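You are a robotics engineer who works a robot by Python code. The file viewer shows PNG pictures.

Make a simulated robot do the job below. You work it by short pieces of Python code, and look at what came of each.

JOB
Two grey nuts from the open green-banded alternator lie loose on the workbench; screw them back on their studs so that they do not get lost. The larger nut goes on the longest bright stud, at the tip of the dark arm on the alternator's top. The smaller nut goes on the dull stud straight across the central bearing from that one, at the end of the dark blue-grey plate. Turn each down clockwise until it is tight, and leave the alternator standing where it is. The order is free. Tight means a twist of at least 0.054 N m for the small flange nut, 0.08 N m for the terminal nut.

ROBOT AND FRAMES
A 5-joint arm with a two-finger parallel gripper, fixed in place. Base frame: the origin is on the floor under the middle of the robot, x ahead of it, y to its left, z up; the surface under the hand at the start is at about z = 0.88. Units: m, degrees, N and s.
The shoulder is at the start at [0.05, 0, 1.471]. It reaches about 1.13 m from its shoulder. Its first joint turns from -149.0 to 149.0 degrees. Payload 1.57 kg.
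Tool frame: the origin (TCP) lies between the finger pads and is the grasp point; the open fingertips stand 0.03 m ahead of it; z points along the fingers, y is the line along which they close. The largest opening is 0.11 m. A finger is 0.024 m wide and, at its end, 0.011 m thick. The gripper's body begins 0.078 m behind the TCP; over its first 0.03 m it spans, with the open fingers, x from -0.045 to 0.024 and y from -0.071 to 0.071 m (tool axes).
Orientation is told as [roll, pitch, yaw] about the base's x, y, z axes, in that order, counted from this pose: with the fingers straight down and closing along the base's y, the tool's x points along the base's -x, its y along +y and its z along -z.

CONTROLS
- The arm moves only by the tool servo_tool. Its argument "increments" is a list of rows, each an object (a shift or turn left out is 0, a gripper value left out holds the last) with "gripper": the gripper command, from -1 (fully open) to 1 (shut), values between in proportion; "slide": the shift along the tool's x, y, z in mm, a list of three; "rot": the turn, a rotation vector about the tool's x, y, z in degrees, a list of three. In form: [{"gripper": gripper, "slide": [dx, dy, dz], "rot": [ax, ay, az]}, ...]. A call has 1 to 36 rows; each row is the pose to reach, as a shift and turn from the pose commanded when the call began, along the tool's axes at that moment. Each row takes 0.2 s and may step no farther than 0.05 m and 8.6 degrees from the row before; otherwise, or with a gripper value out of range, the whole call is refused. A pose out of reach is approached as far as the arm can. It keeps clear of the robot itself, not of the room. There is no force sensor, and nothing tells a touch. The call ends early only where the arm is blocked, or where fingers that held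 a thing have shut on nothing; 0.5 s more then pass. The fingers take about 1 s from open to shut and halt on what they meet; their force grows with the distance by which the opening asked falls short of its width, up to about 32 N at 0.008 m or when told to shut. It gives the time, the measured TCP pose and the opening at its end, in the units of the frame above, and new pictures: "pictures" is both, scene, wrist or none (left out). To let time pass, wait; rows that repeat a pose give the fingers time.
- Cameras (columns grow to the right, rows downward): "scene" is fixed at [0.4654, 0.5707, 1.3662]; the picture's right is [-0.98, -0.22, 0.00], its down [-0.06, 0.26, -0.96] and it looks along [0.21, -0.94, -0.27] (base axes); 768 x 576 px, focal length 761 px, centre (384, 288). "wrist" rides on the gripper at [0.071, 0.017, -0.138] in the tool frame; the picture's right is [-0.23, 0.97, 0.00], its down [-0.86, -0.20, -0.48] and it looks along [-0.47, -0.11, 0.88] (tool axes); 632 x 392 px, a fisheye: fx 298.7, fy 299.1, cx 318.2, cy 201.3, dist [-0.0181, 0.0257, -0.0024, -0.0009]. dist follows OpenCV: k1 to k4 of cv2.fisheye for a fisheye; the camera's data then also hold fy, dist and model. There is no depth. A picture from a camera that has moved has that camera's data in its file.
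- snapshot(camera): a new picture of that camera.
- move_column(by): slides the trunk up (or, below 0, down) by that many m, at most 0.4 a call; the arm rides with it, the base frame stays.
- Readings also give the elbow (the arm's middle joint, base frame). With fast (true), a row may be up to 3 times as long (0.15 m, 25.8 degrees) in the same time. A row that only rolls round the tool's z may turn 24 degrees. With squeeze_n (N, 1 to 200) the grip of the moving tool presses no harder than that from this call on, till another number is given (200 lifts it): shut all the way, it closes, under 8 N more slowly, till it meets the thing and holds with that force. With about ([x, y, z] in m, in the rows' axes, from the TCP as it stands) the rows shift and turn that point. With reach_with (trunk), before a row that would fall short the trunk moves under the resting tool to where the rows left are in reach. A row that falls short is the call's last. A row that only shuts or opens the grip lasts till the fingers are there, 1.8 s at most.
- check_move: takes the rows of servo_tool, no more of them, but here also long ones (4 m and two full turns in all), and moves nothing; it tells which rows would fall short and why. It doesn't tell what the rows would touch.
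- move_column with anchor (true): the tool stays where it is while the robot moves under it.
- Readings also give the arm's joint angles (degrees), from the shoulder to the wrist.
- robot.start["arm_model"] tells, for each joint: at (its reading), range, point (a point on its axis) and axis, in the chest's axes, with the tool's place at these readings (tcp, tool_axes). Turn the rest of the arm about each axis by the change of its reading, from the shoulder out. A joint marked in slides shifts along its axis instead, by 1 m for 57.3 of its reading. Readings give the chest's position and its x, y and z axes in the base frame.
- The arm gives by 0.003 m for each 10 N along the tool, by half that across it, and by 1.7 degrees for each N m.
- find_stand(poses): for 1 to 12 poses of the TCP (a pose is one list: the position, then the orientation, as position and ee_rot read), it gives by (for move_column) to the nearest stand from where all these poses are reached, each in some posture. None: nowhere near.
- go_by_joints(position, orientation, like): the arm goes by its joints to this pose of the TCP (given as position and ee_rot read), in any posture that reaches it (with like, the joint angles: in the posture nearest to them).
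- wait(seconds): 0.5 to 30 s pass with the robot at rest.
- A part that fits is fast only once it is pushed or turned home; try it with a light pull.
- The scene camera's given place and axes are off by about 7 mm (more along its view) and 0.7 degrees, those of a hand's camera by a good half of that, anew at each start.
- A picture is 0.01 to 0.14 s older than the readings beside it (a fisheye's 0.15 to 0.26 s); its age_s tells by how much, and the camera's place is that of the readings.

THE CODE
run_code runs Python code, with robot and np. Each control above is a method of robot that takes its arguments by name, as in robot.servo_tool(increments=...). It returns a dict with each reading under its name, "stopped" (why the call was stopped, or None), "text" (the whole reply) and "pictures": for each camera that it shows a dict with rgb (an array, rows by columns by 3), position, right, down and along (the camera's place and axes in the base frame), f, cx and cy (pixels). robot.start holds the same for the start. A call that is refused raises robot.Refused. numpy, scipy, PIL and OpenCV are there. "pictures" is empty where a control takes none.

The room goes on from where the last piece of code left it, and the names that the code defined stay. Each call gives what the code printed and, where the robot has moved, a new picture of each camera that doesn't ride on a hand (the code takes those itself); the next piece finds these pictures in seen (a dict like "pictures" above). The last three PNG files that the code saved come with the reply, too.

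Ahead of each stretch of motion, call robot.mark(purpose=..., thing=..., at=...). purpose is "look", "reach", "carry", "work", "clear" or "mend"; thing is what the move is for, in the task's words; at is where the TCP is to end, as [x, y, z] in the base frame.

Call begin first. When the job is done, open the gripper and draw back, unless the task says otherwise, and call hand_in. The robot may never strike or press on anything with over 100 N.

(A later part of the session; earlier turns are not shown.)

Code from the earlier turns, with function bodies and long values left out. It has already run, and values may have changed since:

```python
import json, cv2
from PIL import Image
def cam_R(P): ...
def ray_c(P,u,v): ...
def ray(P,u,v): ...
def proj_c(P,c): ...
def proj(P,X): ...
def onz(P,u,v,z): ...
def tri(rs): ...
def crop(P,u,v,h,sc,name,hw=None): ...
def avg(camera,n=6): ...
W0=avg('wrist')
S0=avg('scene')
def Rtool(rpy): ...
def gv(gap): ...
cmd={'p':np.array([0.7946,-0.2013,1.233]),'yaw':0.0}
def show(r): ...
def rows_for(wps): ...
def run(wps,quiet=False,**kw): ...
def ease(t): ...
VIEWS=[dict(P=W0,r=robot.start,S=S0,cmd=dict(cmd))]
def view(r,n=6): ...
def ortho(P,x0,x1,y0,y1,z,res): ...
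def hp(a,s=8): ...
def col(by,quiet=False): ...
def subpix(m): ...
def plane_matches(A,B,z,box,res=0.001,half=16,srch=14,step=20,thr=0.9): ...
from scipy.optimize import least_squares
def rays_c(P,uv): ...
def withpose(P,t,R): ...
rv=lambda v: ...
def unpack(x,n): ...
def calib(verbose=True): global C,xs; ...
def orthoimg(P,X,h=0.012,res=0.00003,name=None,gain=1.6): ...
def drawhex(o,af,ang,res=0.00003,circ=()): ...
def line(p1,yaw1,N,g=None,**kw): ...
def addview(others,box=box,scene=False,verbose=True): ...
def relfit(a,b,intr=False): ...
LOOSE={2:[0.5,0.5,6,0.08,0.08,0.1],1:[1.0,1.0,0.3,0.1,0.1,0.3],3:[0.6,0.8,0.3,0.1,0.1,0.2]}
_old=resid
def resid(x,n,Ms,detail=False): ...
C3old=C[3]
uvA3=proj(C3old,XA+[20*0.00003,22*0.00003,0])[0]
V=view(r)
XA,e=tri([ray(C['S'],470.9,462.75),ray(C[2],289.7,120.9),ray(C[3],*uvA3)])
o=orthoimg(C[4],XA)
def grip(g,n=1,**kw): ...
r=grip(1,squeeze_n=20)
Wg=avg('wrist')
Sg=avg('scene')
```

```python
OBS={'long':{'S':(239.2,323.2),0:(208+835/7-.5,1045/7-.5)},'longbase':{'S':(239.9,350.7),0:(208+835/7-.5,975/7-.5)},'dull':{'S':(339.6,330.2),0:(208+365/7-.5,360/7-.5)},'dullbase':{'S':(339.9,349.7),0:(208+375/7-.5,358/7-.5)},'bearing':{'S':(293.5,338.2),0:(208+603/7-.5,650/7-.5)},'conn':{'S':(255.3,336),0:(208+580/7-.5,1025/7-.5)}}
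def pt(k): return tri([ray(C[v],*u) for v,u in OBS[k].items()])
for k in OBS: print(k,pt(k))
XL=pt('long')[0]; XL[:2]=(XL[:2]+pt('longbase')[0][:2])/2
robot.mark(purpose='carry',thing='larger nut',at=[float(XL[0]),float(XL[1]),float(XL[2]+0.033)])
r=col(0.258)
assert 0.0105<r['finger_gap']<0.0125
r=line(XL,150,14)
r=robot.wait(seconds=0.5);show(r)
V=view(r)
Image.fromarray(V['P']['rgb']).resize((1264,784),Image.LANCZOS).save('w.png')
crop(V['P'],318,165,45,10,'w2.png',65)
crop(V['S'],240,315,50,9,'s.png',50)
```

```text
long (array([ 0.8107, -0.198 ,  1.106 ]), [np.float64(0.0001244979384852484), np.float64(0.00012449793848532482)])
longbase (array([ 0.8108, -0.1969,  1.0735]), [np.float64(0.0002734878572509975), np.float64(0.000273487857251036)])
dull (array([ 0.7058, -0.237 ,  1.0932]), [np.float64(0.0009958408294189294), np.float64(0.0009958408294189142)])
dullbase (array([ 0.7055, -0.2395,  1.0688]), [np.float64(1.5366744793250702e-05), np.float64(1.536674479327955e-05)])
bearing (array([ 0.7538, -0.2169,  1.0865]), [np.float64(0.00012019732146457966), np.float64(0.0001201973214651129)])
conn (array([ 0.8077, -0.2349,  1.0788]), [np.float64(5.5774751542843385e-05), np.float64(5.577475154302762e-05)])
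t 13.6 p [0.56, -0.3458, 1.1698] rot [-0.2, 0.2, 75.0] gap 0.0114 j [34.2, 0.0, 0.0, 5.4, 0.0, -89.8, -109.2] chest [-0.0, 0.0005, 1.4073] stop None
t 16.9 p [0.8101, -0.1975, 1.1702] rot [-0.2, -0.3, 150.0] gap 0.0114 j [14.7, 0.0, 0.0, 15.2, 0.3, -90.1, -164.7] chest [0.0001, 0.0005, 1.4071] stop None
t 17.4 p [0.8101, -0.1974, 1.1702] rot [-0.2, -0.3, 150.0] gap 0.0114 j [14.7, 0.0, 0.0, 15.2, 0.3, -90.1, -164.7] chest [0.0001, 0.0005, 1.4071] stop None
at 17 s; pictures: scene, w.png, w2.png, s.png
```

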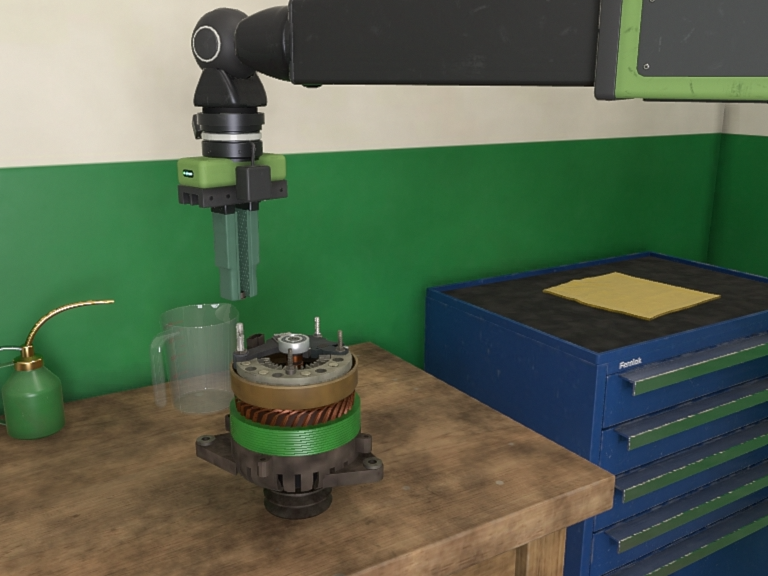

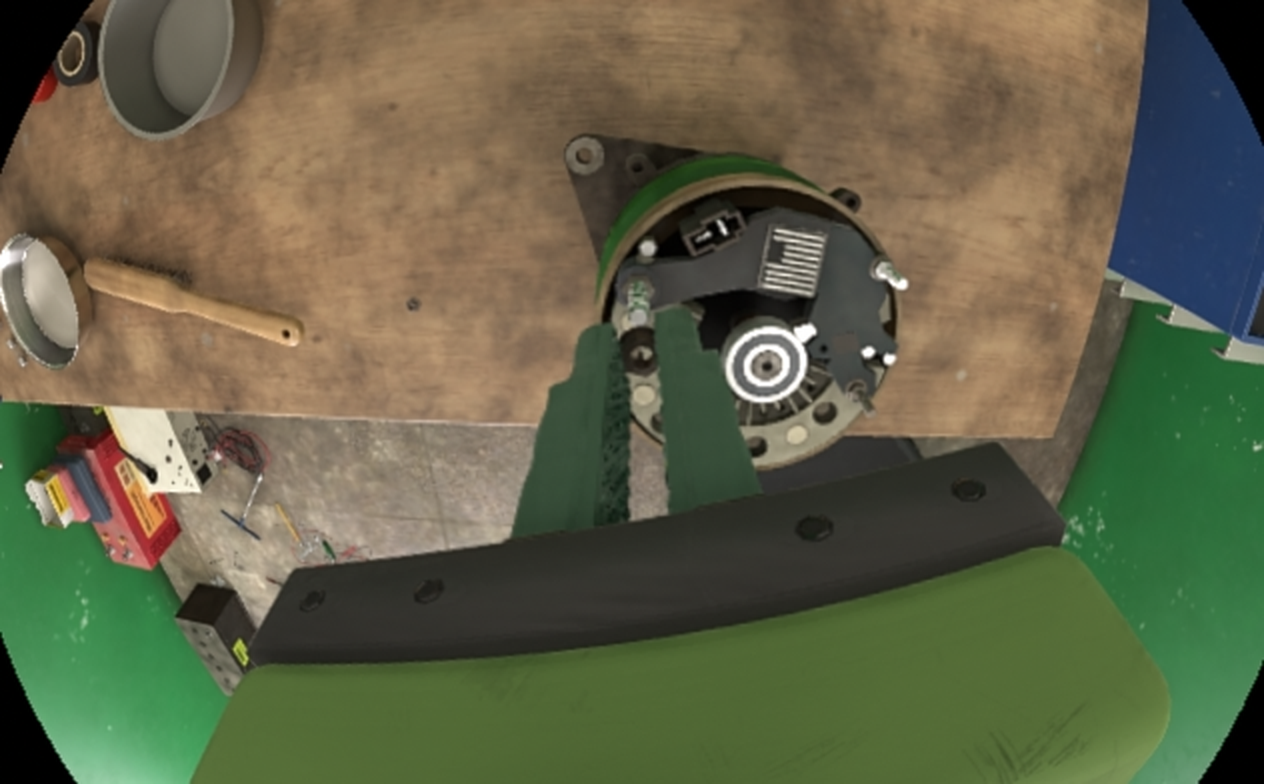

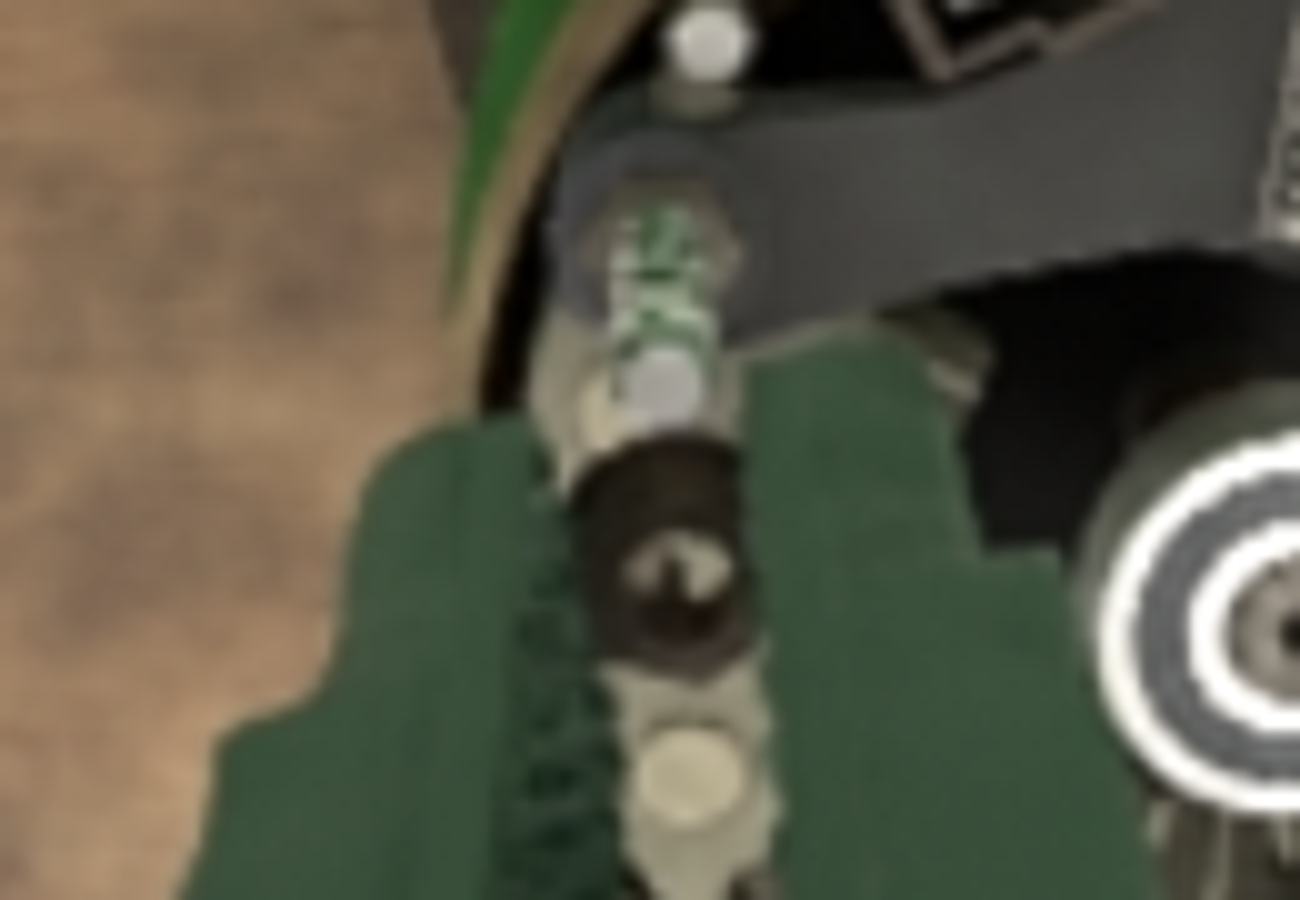

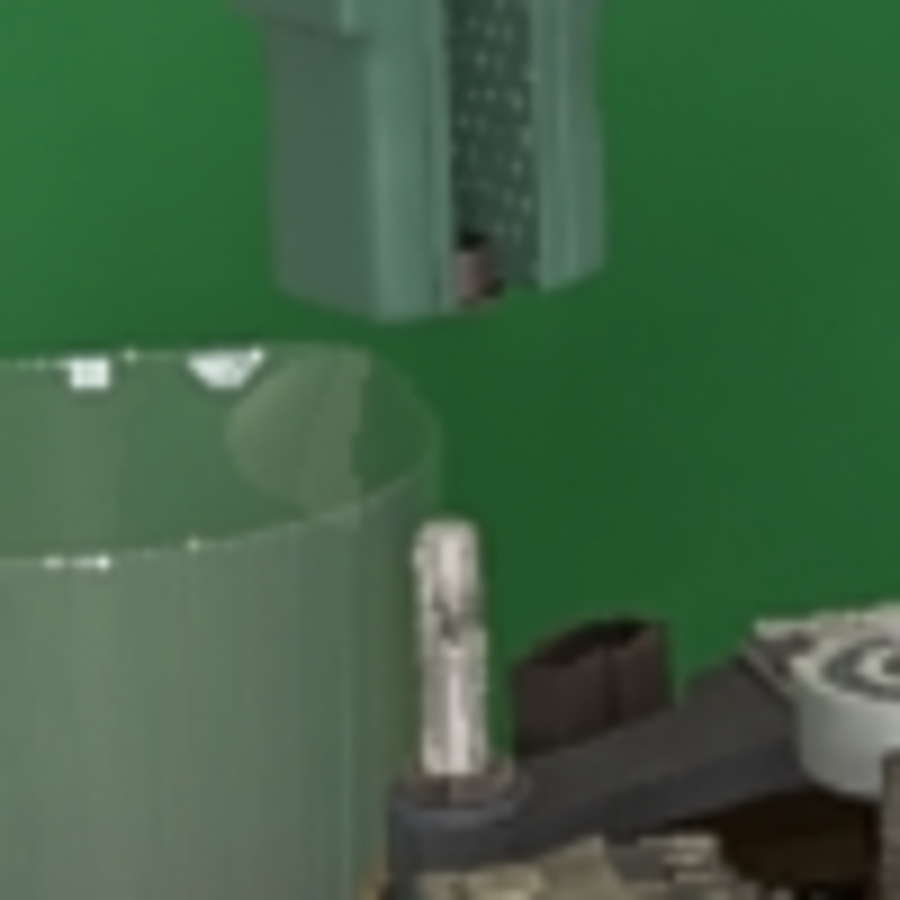

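```python
addview([0,1,3],box=(0.45,1.1,-0.65,0.1))
OBS['long'][5]=(253+664/10-.5,120+384/10-.5); OBS['longbase'][5]=(253+660/10-.5,120+252/10-.5)
for k in ('long','longbase'): print(k,pt(k), tri([ray(C[v],*OBS[k][v]) for v in (0,5)]), tri([ray(C[v],*OBS[k][v]) for v in ('S',5)]))
print('tool',C['T',5][0],C['T',5][1][:,2])
def intool(u,v,z):
    d=C['hR']@ray_c(W0,u,v); return C['ht']+d*(z-C['ht'][2])/d[2]
print('nut in tool',intool(253+68-.5,130+49.2-.5,0.0257),intool(253+67.8-.5,120+58.6-.5,0.0257))
crop(V['P'],400,175,45,10,'w2.png',60)
crop(W0,327,143,16,25,'w3.png')
crop(W0,261,51,16,25,'w4.png')
```

```text
0 5 206
1 5 155
3 5 95
[ 0.9761 -2.604  -2.3474 -0.2449  0.096  -0.1161  5.355  -7.9806  4.3627 -0.267   0.2435  0.2083  3.3847  0.8842  0.082   0.3743]
[0.3201 0.2421 0.834  0.0475 0.058  0.0981 1.9494 1.1817 1.473  0.0583 0.0637 0.1071 0.8226 0.1845 0.4983 0.2005]
[[ 0.0028  0.1425  0.4556  0.0705  0.2769  0.0064]
 [ 0.6945  0.0682  0.1458  0.0436  0.0117 -0.1467]
 [-0.8599  0.6686  2.6665  0.0552  0.0097  0.0232]
 [ 0.3886  0.4254  0.0735  0.1484  0.0185 -0.1141]
 [ 0.1745 -0.0272 -0.2936 -0.0109 -0.0212  0.0841]
 [-0.1041 -0.7197 -0.6108  0.1078 -0.2148  0.0264]]
{'prior': 0.63, 'pose': 0.99, (0, 1): 0.08, (1, 2): 0.17, (0, 2): 0.15, (0, 'S'): 0.07, (1, 'S'): 0.19, (2, 'S'): 0.06, (0, 3): 0.16, (1, 3): 0.17, (2, 3): 0.1, (1, 4): 0.27, (2, 4): 0.17, (3, 4): 0.16, (0, 5): 0.1, (1, 5): 0.11, (3, 5): 0.11, 'fing': 1.24}
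table 0.8793847410919878 ht [ 0.0723  0.0146 -0.1388]
long (array([ 0.8105, -0.1972,  1.1065]), [np.float64(0.00018486675790507776), np.float64(0.00031656131707515414), np.float64(0.0002655782019748026)]) (array([ 0.8104, -0.1973,  1.107 ]), [np.float64(0.00022589637598674373), np.float64(0.00022589637598683347)]) (array([ 0.8104, -0.1969,  1.1065]), [np.float64(8.970325728444327e-05), np.float64(8.970325728457093e-05)])
longbase (array([ 0.8105, -0.1963,  1.0739]), [np.float64(0.00043371785934245936), np.float64(0.00015718350485486712), np.float64(0.00031049272844964495)]) (array([ 0.8103, -0.1964,  1.0743]), [np.float64(1.1676709593233142e-05), np.float64(1.1676709593302004e-05)]) (array([ 0.8105, -0.1962,  1.074 ]), [np.float64(0.00036650204372066104), np.float64(0.00036650204372094467)])
tool [ 0.81   -0.1981  1.1696] [ 0.001   0.0075 -1.    ]
nut in tool [0.0001 0.     0.0257] [0.0005 0.     0.0257]
at 17 s; pictures: w2.png, w3.png, w4.png
```

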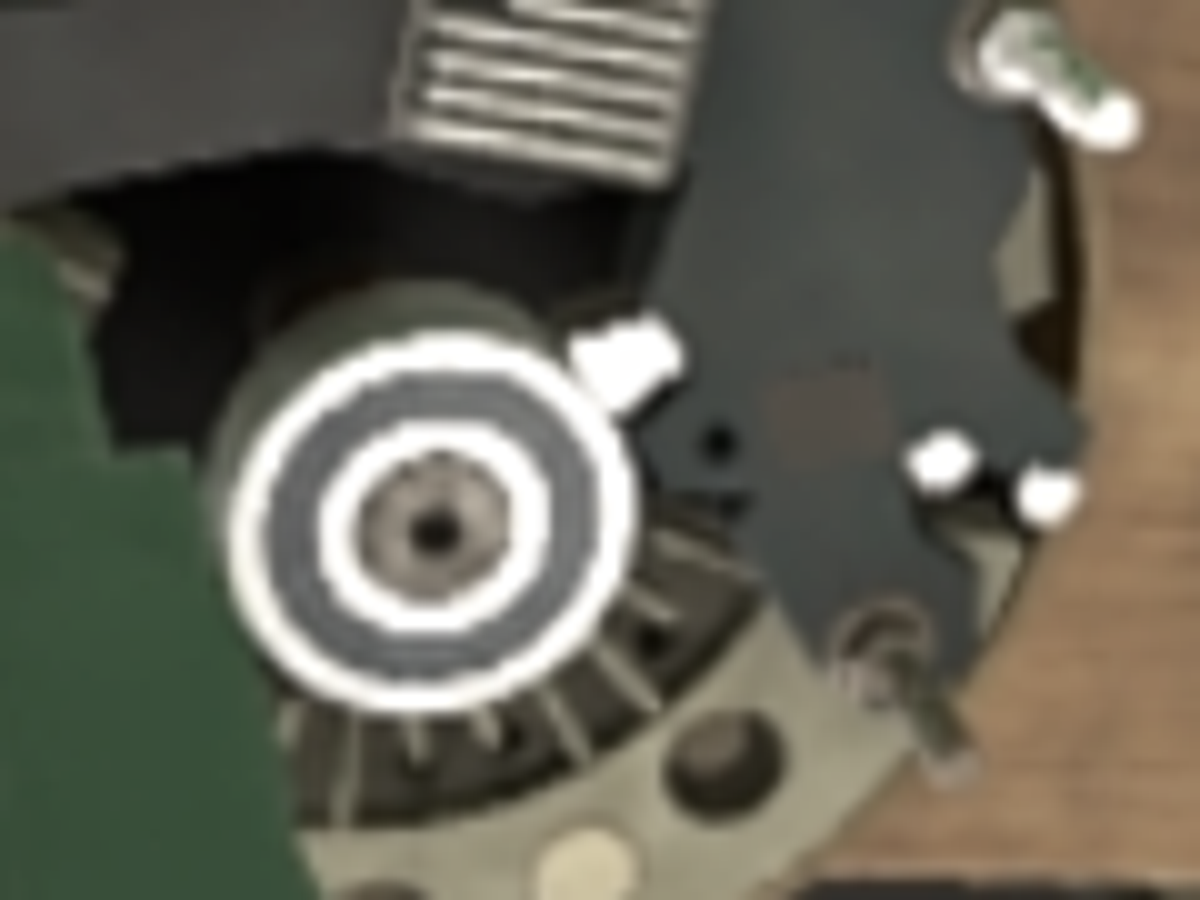

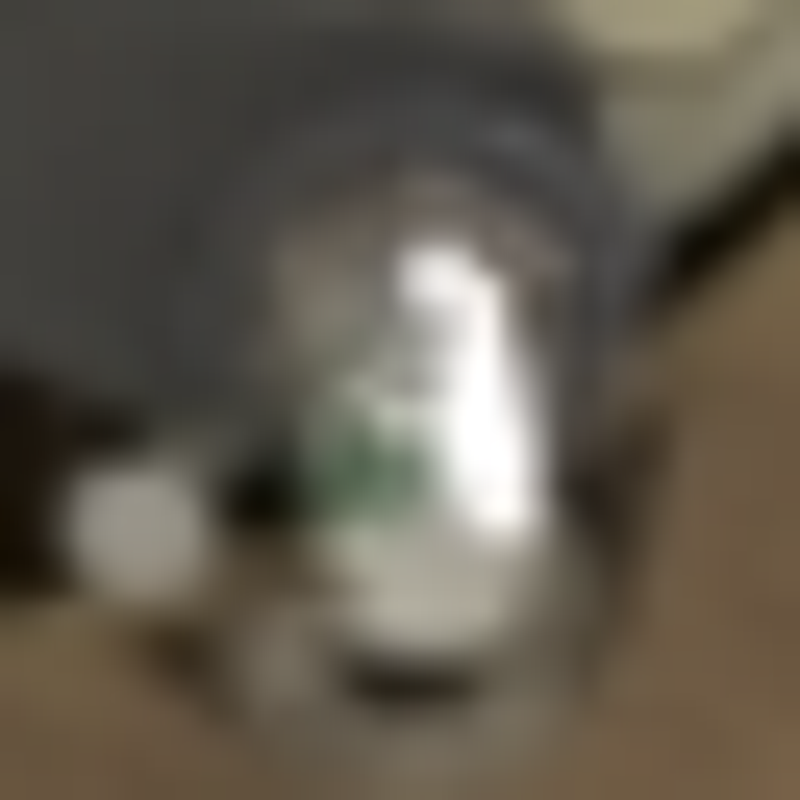

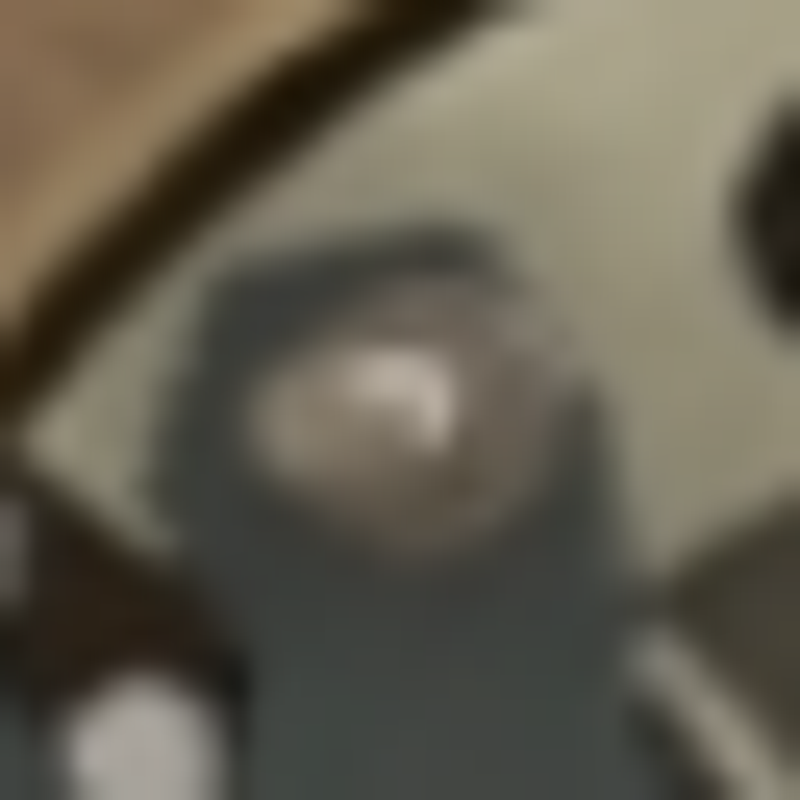

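```python
OBS['dull'][5]=(340+950/10-.5,130+757/10-.5); OBS['dullbase'][5]=(340+882/10-.5,130+657/10-.5); OBS['bearing'][5]=(340+435/10-.5,130+530/10-.5)
OBS['dull'][0]=(245+315/25-.5,35+420/25-.5)
for k in ('dull','dullbase','bearing'): print(k,pt(k))
r=line(cmd['p']+[0,0.0011,0],150,1)
r=col(-0.027)
r=robot.wait(seconds=0.5);show(r)
V=view(r)
addview([0,5],box=(0.45,1.1,-0.65,0.1),verbose=False);print(xs[-12:])
t,R=C['T',6];print('tool',t,R[:,2],'nut bottom',t+R@[0.0003,0,0.0328],'stud',pt('long')[0],pt('longbase')[0])
crop(V['P'],318,165,35,13,'w2.png',45)
crop(V['S'],240,325,35,13,'s.png',35)
```

```text
dull (array([ 0.7061, -0.2391,  1.0924]), [np.float64(0.0008119720944103372), np.float64(0.0002592622413530528), np.float64(0.0006268286576416627)])
dullbase (array([ 0.7051, -0.2388,  1.0696]), [np.float64(0.00038212256816073876), np.float64(0.0004172956385362744), np.float64(0.0005470631550530838)])
bearing (array([ 0.7536, -0.2165,  1.0869]), [np.float64(0.00013533862633787318), np.float64(0.0002486331151729107), np.float64(0.00027489799863984223)])
t 17.9 p [0.81, -0.1974, 1.1687] rot [-0.2, -0.3, 150.0] gap 0.0114 j [14.6, 0.0, 0.0, 15.2, 0.3, -90.0, -164.6] chest [0.0001, 0.0005, 1.4071] stop None
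t 18.8 p [0.8086, -0.1958, 1.1423] rot [-0.2, -0.3, 150.0] gap 0.0114 j [14.6, 0.0, 0.0, 15.2, 0.2, -90.1, -164.6] chest [0.0006, 0.0003, 1.3804] stop None
t 19.3 p [0.8086, -0.1958, 1.1425] rot [-0.2, -0.3, 150.0] gap 0.0114 j [14.6, 0.0, 0.0, 15.2, 0.2, -90.1, -164.6] chest [0.0006, 0.0003, 1.3807] stop None
0 6 191
5 6 352
table 0.8797735040108933 ht [ 0.0725  0.0146 -0.1393]
[-0.575  -0.2955 -0.7687  0.1173 -0.1589  0.0302  0.3701 -0.5527  0.2839  0.0304 -0.1428  0.0093]
tool [ 0.809  -0.1964  1.1428] [-0.0003  0.0062 -1.    ] nut bottom [ 0.8092 -0.1963  1.11  ] stud [ 0.8101 -0.1969  1.1068] [ 0.8101 -0.1961  1.0743]
at 19 s; pictures: scene, w2.png, s.png
```

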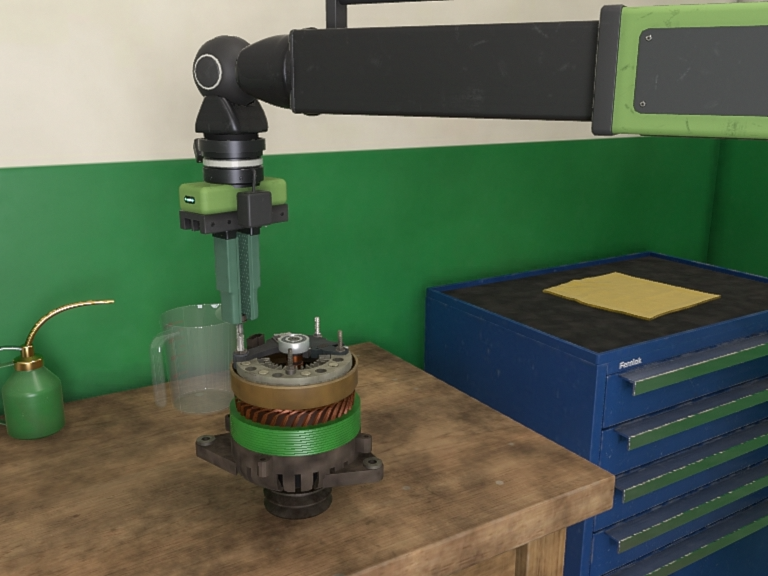

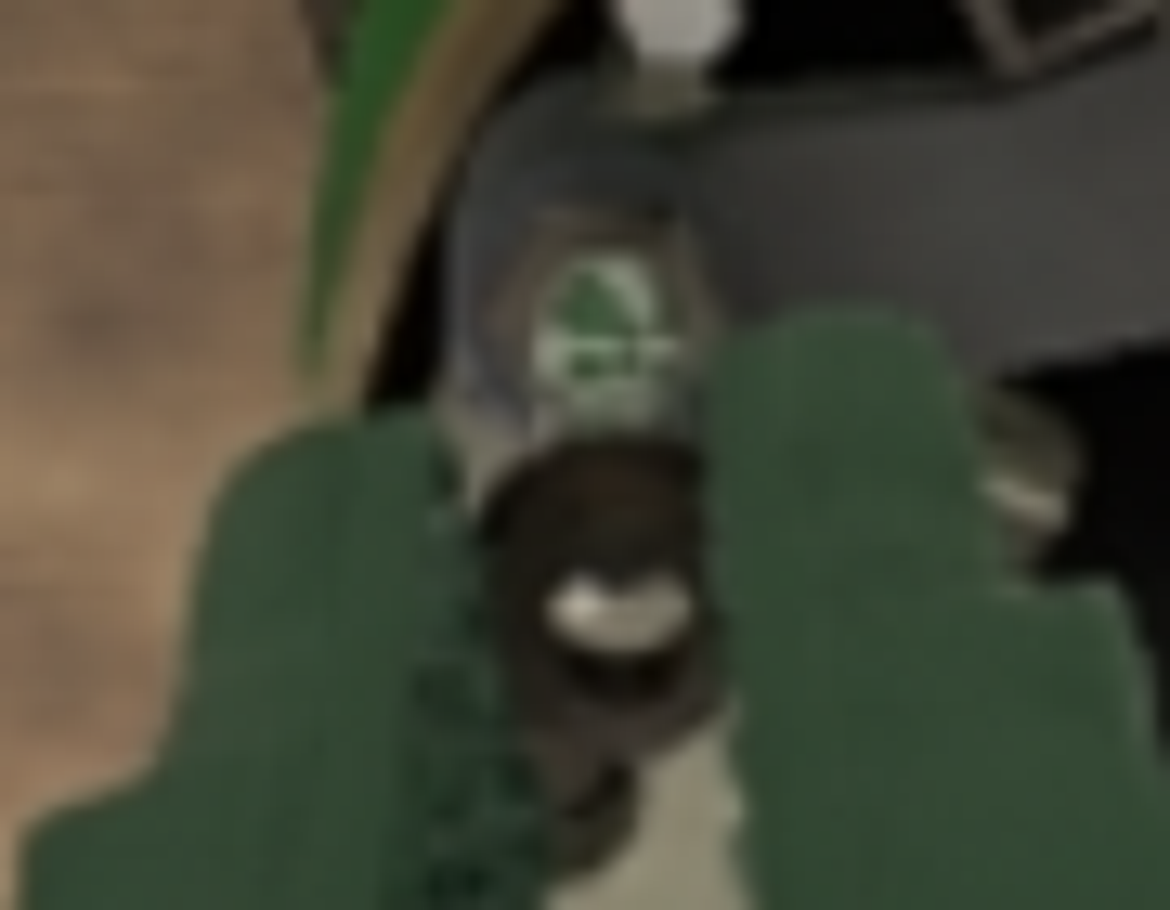

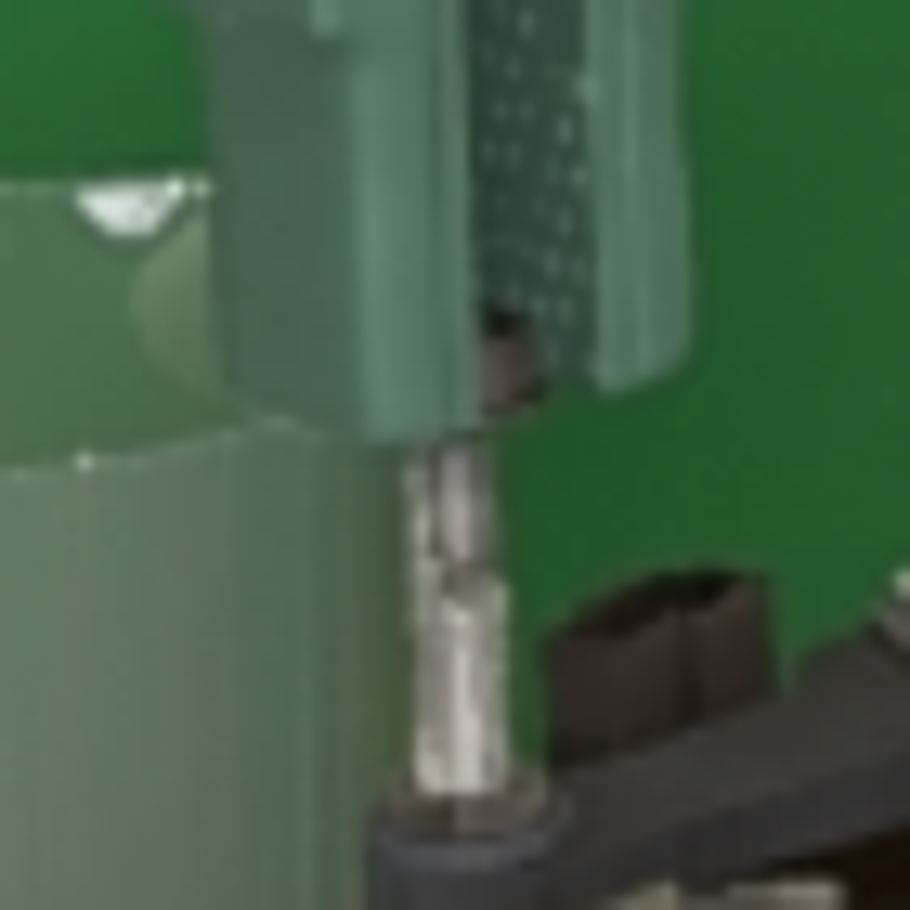

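```python
CF=dict(C)
def locate(P,r,refs=(0,1,5),box=(0.45,1.15,-0.62,0.15)):
    t0=np.array(r['position']);Rr=Rtool(r['ee_rot'])
    def cam(x):
        R=rv(x[3:])@Rr;t=t0+x[:3]/1e3
        return withpose(P,t+R@CF['ht'],R@CF['hR']),t,R
    Q=cam(np.zeros(6))[0];Xs=[];U=[]
    for a in refs:
        for ua,ub in plane_matches(CF[a],Q,CF['z'],box,res=0.0012,srch=5,step=22):
            Xs.append(onz(CF[a],*ua,CF['z']));U.append(ub)
    Xs=np.array(Xs);U=np.array(U)
    s=least_squares(lambda x:np.r_[((proj(cam(x)[0],Xs)-U)/0.2).ravel(),x[:3]/2,x[3:]/0.5],np.zeros(6),loss='soft_l1')
    return cam(s.x)+(len(U),)
Q,t,R,n=locate(V['P'],r);print(t+R@[0,0,0.03],n)
r=line(cmd['p']+[0.0008,-0.0004,0],150,1)
r=col(-0.0043)
r=robot.wait(seconds=0.5);show(r)
def look(r,su=(240,330),n=3,save=True):
    global Wl,Sl,Ql,tl,Rl
    Wl=avg('wrist',n);Sl=avg('scene',n)
    Ql,tl,Rl,k=locate(Wl,r);print('tip',tl+Rl@[0,0,0.03],'axis',Rl[:,2],k)
    if save:
        a=crop(np.clip(255*(Wl['fl']/255)**0.7,0,255).astype(np.uint8),318,170,35,11,None,35);b=crop(Sl,*su,35,11,None,35)
        Image.fromarray(np.hstack([np.array(a),np.array(b)])).save('l.png')
look(r)
```

```text
[ 0.809  -0.1962  1.1128] 376
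t 19.9 p [0.8122, -0.1976, 1.1436] rot [-0.2, -0.3, 150.0] gap 0.0114 j [14.6, 0.0, 0.0, 15.3, 0.3, -90.1, -164.6] chest [0.0007, 0.0003, 1.3807] stop None
t 20.5 p [0.8102, -0.1972, 1.1373] rot [-0.2, -0.3, 150.0] gap 0.0114 j [14.6, 0.0, 0.0, 15.3, 0.3, -90.1, -164.6] chest [-0.0003, -0.0002, 1.3759] stop None
t 21.0 p [0.8102, -0.1973, 1.1373] rot [-0.2, -0.3, 150.0] gap 0.0114 j [14.6, 0.0, 0.0, 15.3, 0.3, -90.1, -164.6] chest [-0.0003, -0.0003, 1.376] stop None
tip [ 0.81   -0.197   1.1087] axis [ 0.      0.0073 -1.    ] 369
at 21 s; pictures: scene, l.png
```

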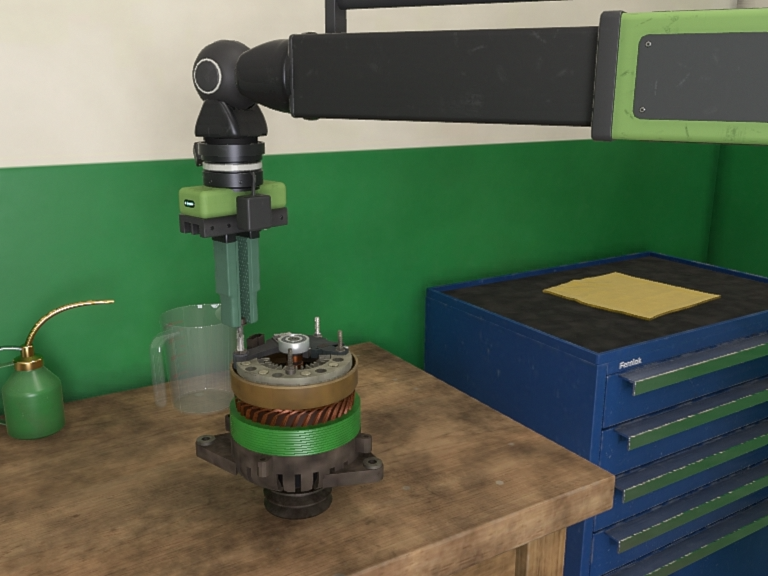

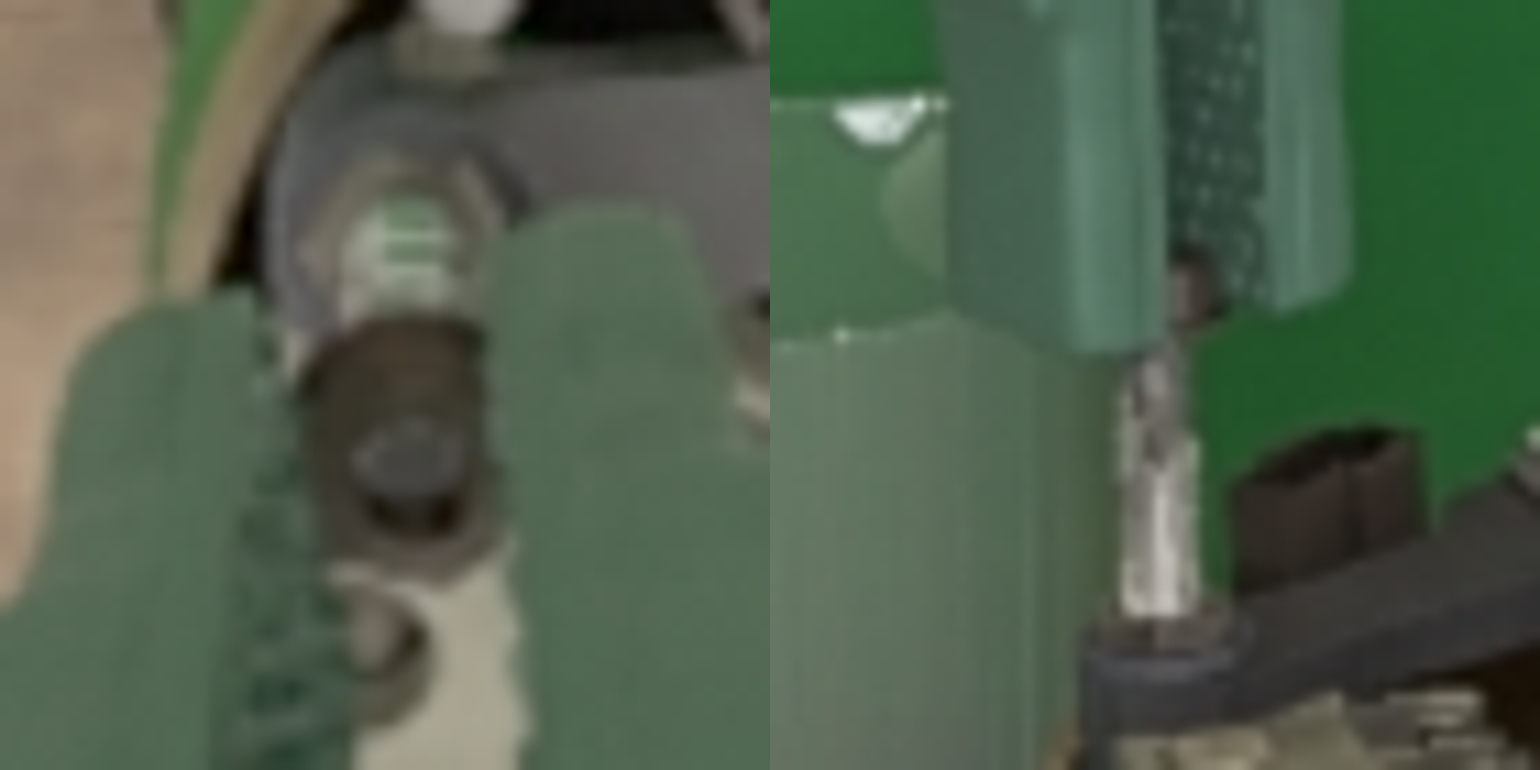

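```python
robot.mark(purpose='work',thing='larger nut',at=[0.810,-0.197,1.107])
r=col(-0.0013)
r=robot.wait(seconds=0.5);show(r)
look(r)
```

```text
t 21.8 p [0.812, -0.1978, 1.1362] rot [-0.2, -0.3, 150.0] gap 0.0114 j [14.6, 0.0, 0.0, 15.3, 0.3, -90.1, -164.6] chest [-0.0003, -0.0003, 1.3748] stop None
t 22.3 p [0.812, -0.1978, 1.1362] rot [-0.2, -0.3, 150.0] gap 0.0114 j [14.6, 0.0, 0.0, 15.3, 0.3, -90.1, -164.6] chest [-0.0003, -0.0003, 1.3748] stop None
tip [ 0.8098 -0.1969  1.1067] axis [ 0.0001  0.0072 -1.    ] 369
at 22 s; pictures: scene, l.png
```

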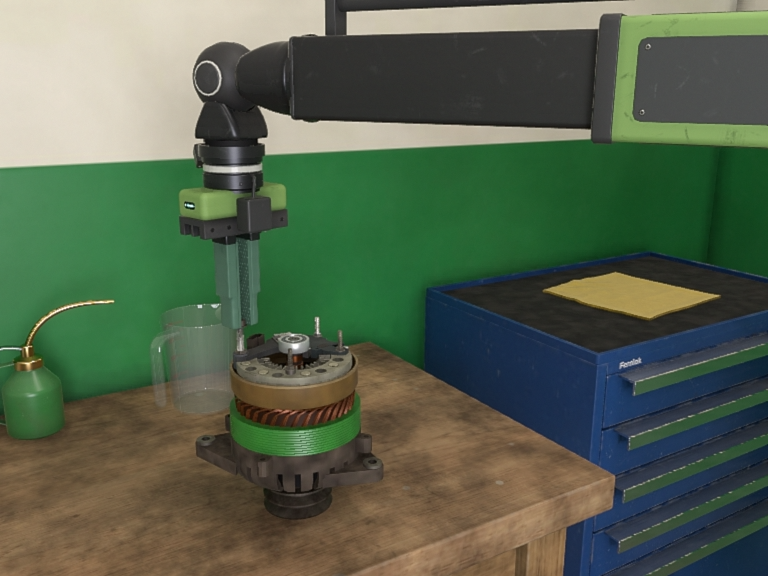

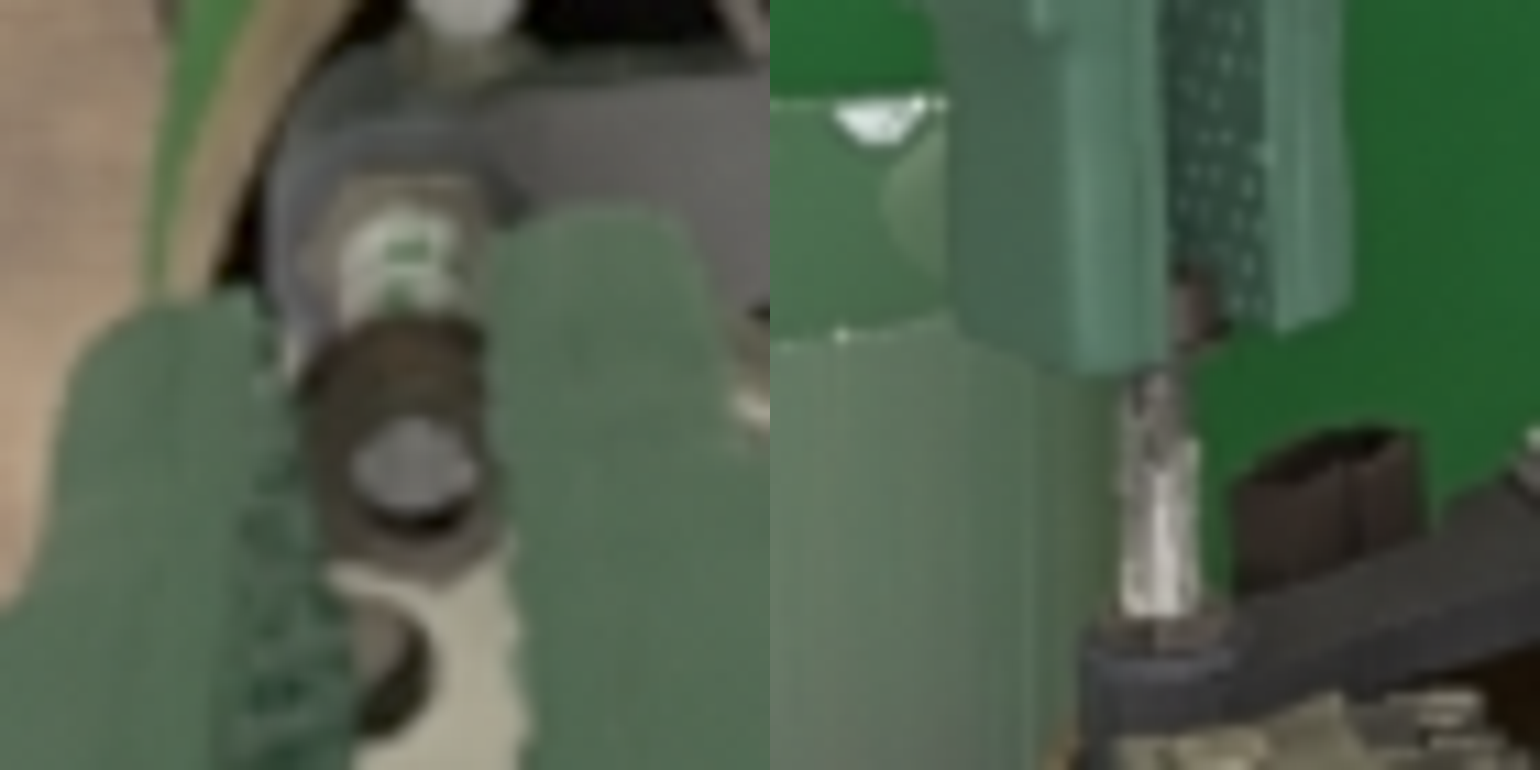

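```python
def tipz(): return (tl+Rl@[0,0,0.03])[2]
z0=tipz()-cmd['p'][2]; print(z0)
for i in range(6):
    r=col(-0.0025); look(r)
    lag=tipz()-cmd['p'][2]-z0; print('lag',lag)
    if lag>0.0007: break
```

```text
-0.029651762751329303
t 22.9 p [0.8102, -0.1971, 1.1334] rot [-0.2, -0.3, 150.0] gap 0.0114 j [14.6, 0.0, 0.0, 15.2, 0.3, -90.1, -164.6] chest [0.0007, 0.0008, 1.3732] stop None
tip [ 0.8098 -0.1969  1.1057] axis [ 0.0003  0.0073 -1.    ] 367
lag 0.001434689222059582
at 23 s; pictures: scene, l.png
```

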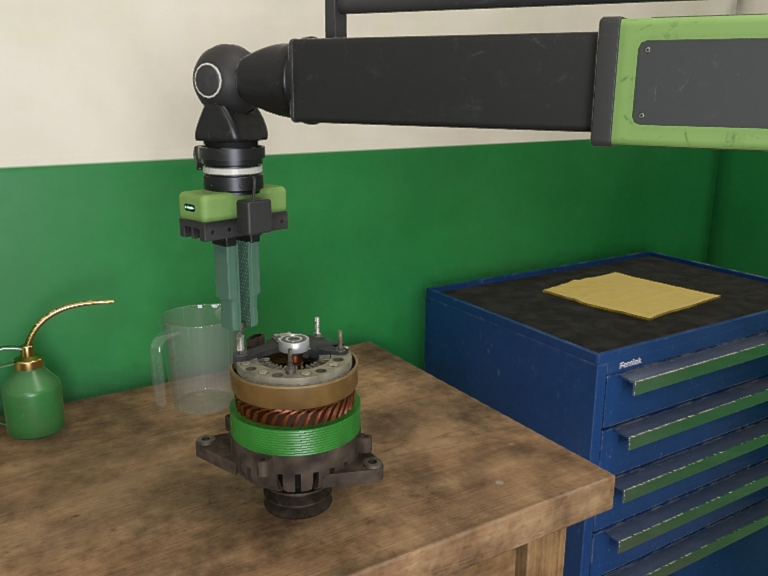

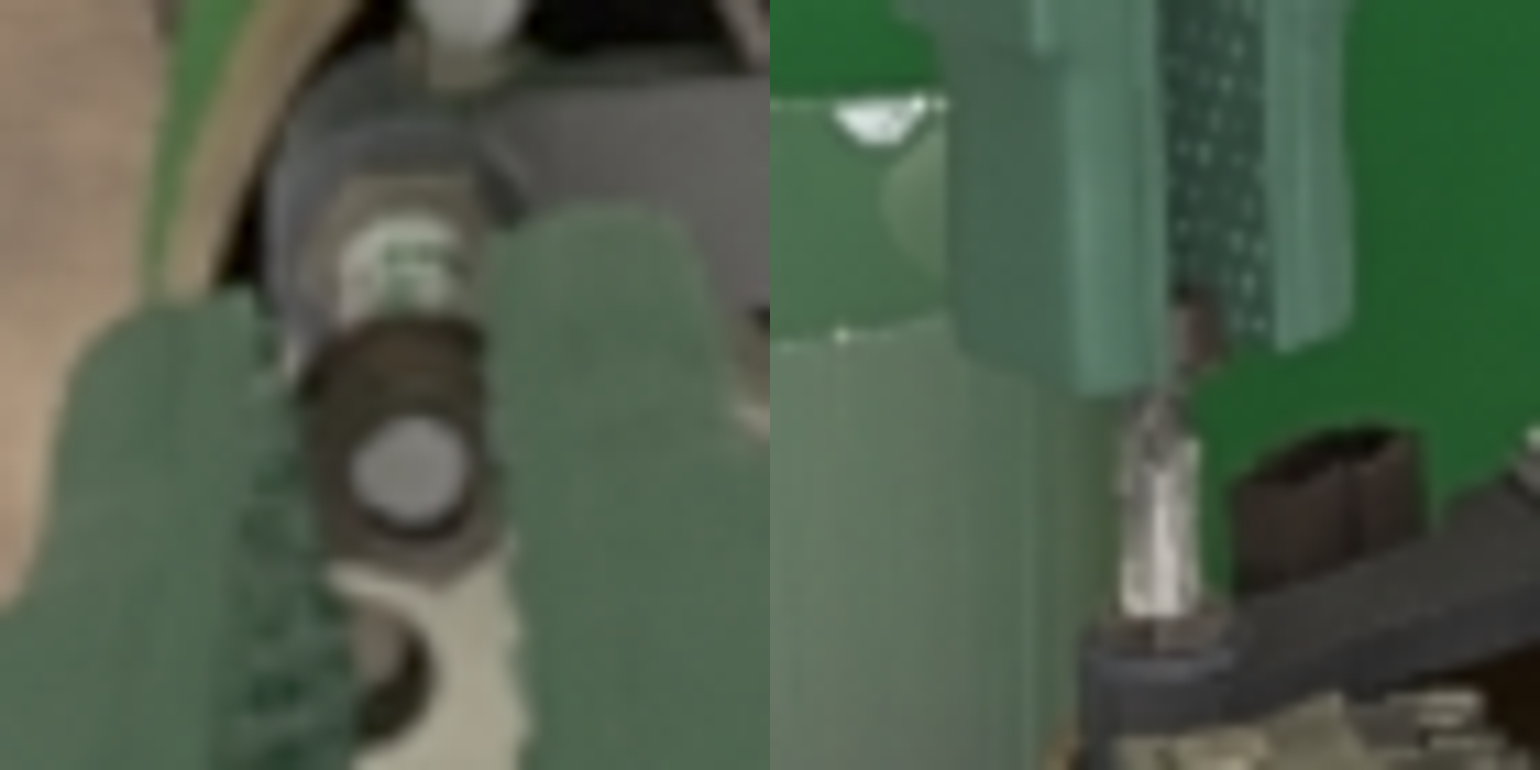

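```python
def track(A,B,box,guess=(0,0)):
    x0,y0,x1,y1=box
    a=cv2.GaussianBlur(A['fl'].mean(2).astype(np.float32),(0,0),0.8);b=cv2.GaussianBlur(B['fl'].mean(2).astype(np.float32),(0,0),0.8)
    w=np.array([[1,0,x0+guess[0]],[0,1,y0+guess[1]]],np.float32)
    cc,w=cv2.findTransformECC(a[y0:y1,x0:x1].copy(),b,w,cv2.MOTION_TRANSLATION,(3,100,1e-6),None,1)
    return np.array([w[0,2]-x0,w[1,2]-y0]),cc
Sref=VIEWS[6]['S'];zref=VIEWS[6]['cmd']['p'][2]
pxmm=(proj(CF['S'],[0.81,-0.16,1.23])-proj(CF['S'],[0.81,-0.16,1.24]))[0]/10; print(pxmm)
def slag(S):
    dz=(zref-cmd['p'][2])*1000
    d,cc=track(Sref,S,(175,178,292,245),pxmm*dz); return dz-d[1]/pxmm[1],cc
print(slag(Sl))
for i in range(7):
    r=col(-0.003); S=avg('scene',3); lag=slag(S); print(lag,S['age_s'])
    if lag[0]>1.0: break
r=robot.wait(seconds=0.5);look(r);print(slag(Sl),tipz()-cmd['p'][2]-z0)
```

```text
[0.0498 0.9555]
(np.float64(0.08275053405720634), 0.9958545764512327)
t 23.6 p [0.8109, -0.1972, 1.1306] rot [-0.2, -0.4, 150.0] gap 0.0114 j [14.6, 0.0, 0.0, 15.3, 0.3, -90.1, -164.6] chest [0.0003, -0.0005, 1.3688] stop None
(np.float64(-0.14905239300948203), 0.9929610020857094) 0.047
t 24.4 p [0.8105, -0.1963, 1.129] rot [-0.3, -0.2, 150.0] gap 0.0118 j [14.6, 0.0, 0.0, 15.3, 0.3, -89.9, -164.6] chest [-0.0011, 0.0013, 1.3678] stop None
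(np.float64(0.7896593650431019), 0.9935585635234586) 0.049
t 25.1 p [0.8105, -0.1969, 1.1253] rot [-0.3, -0.2, 150.0] gap 0.0118 j [14.6, 0.0, 0.0, 15.3, 0.3, -89.9, -164.6] chest [-0.0015, -0.0001, 1.3626] stop None
(np.float64(0.5022978728496668), 0.9906912237677963) 0.035
t 25.7 p [0.8115, -0.1975, 1.1239] rot [-0.2, -0.2, 150.0] gap 0.0117 j [14.5, 0.0, 0.0, 15.3, 0.2, -90.0, -164.5] chest [-0.0011, 0.0007, 1.3612] stop None
(np.float64(1.3957834577378492), 0.988069149045824) 0.054
tip [ 0.8095 -0.1962  1.0939] axis [ 0.0018  0.006  -1.    ] 358
(np.float64(1.2330522767543641), 0.9892007998032739) 0.0016641820188258993
at 26 s; pictures: scene, l.png
```

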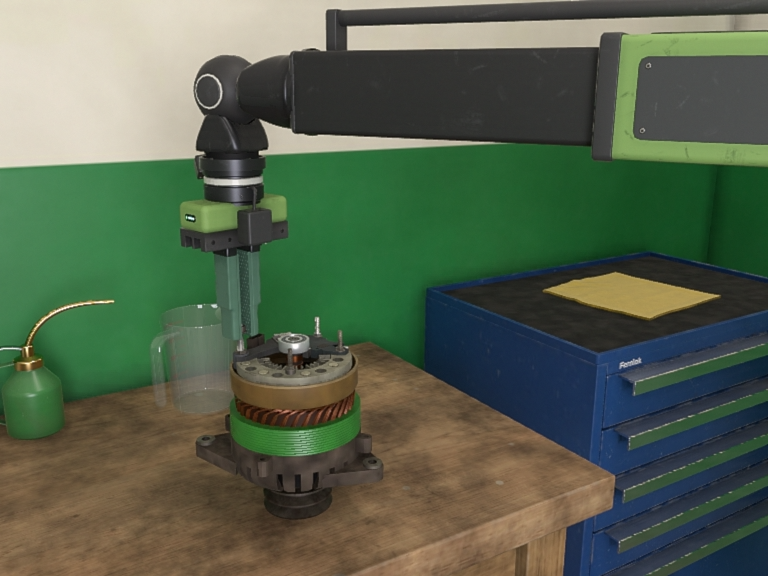

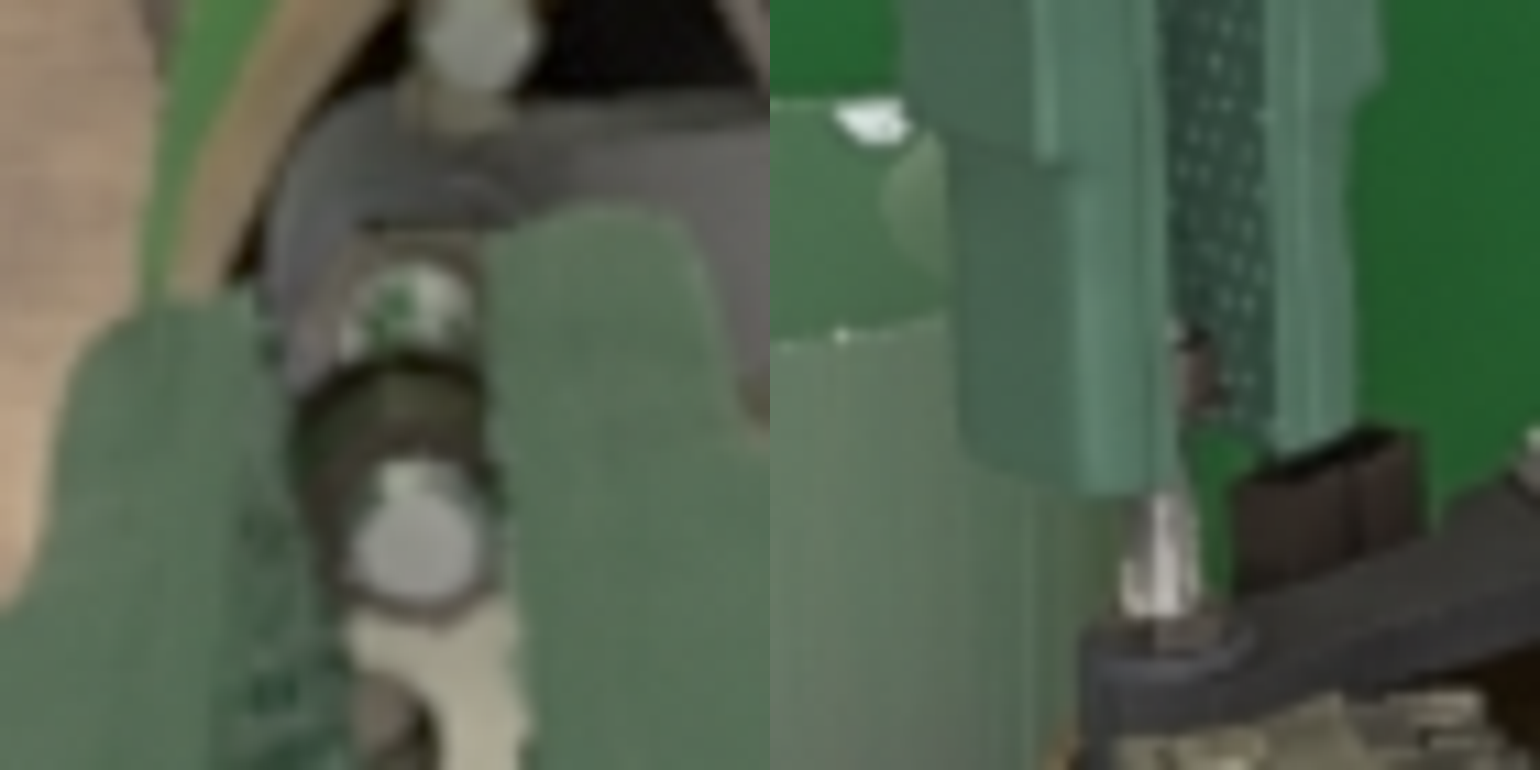

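```python
def spin(yaw1,g=None,step=24,**kw):
    y0=cmd['yaw'];N=int(np.ceil(abs(yaw1-y0)/(step-0.05)))
    return run([(cmd['p'],y0+(yaw1-y0)*i/N,g) for i in range(1,N+1)],**kw)
robot.mark(purpose='work',thing='larger nut',at=[0.810,-0.197,1.107])
r=spin(-66)
print(r['text'])
look(r,su=(240,335))
def altmove(S): return track(S0,S,(195,425,385,500))[0],track(S0,S,(360,452,388,485))[0],track(S0,S,(192,432,220,462))[0]
print(altmove(Sl))
```

```text
t 28.8 p [0.8105, -0.1985, 1.1222] rot [0.2, -0.3, -65.7] gap 0.0118 j [14.5, 0.0, 0.0, 15.2, -0.1, -89.7, 51.1] chest [0.0017, -0.0, 1.3602] stop None
clock: 28.8
position: [0.8105, -0.1985, 1.1222]
ee_rot: [0.2, -0.3, -65.7]
finger_gap: 0.0118
joint angles: [14.5, 0.0, 0.0, 15.2, -0.1, -89.7, 51.1]
elbow: [0.716, -0.1741, 1.362]
joints allow a turn about the tool's z of: [120.0, -220.0]
trunk travel left (down, up): [-0.855, 0.115]
chest position: [0.0017, -0.0, 1.3602]
chest axes: [[1.0, 0.0, 0.0], [0.0, 1.0, 0.0003], [0.0, -0.0003, 1.0]]
tip [ 0.8109 -0.1982  1.0922] axis [ 0.0028 -0.0008 -1.    ] 104
(array([-0.378 ,  0.0464], dtype=float32), array([-0.442 ,  0.3975], dtype=float32), array([ 0.2822, -0.3904], dtype=float32))
at 29 s; pictures: scene, l.png
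```

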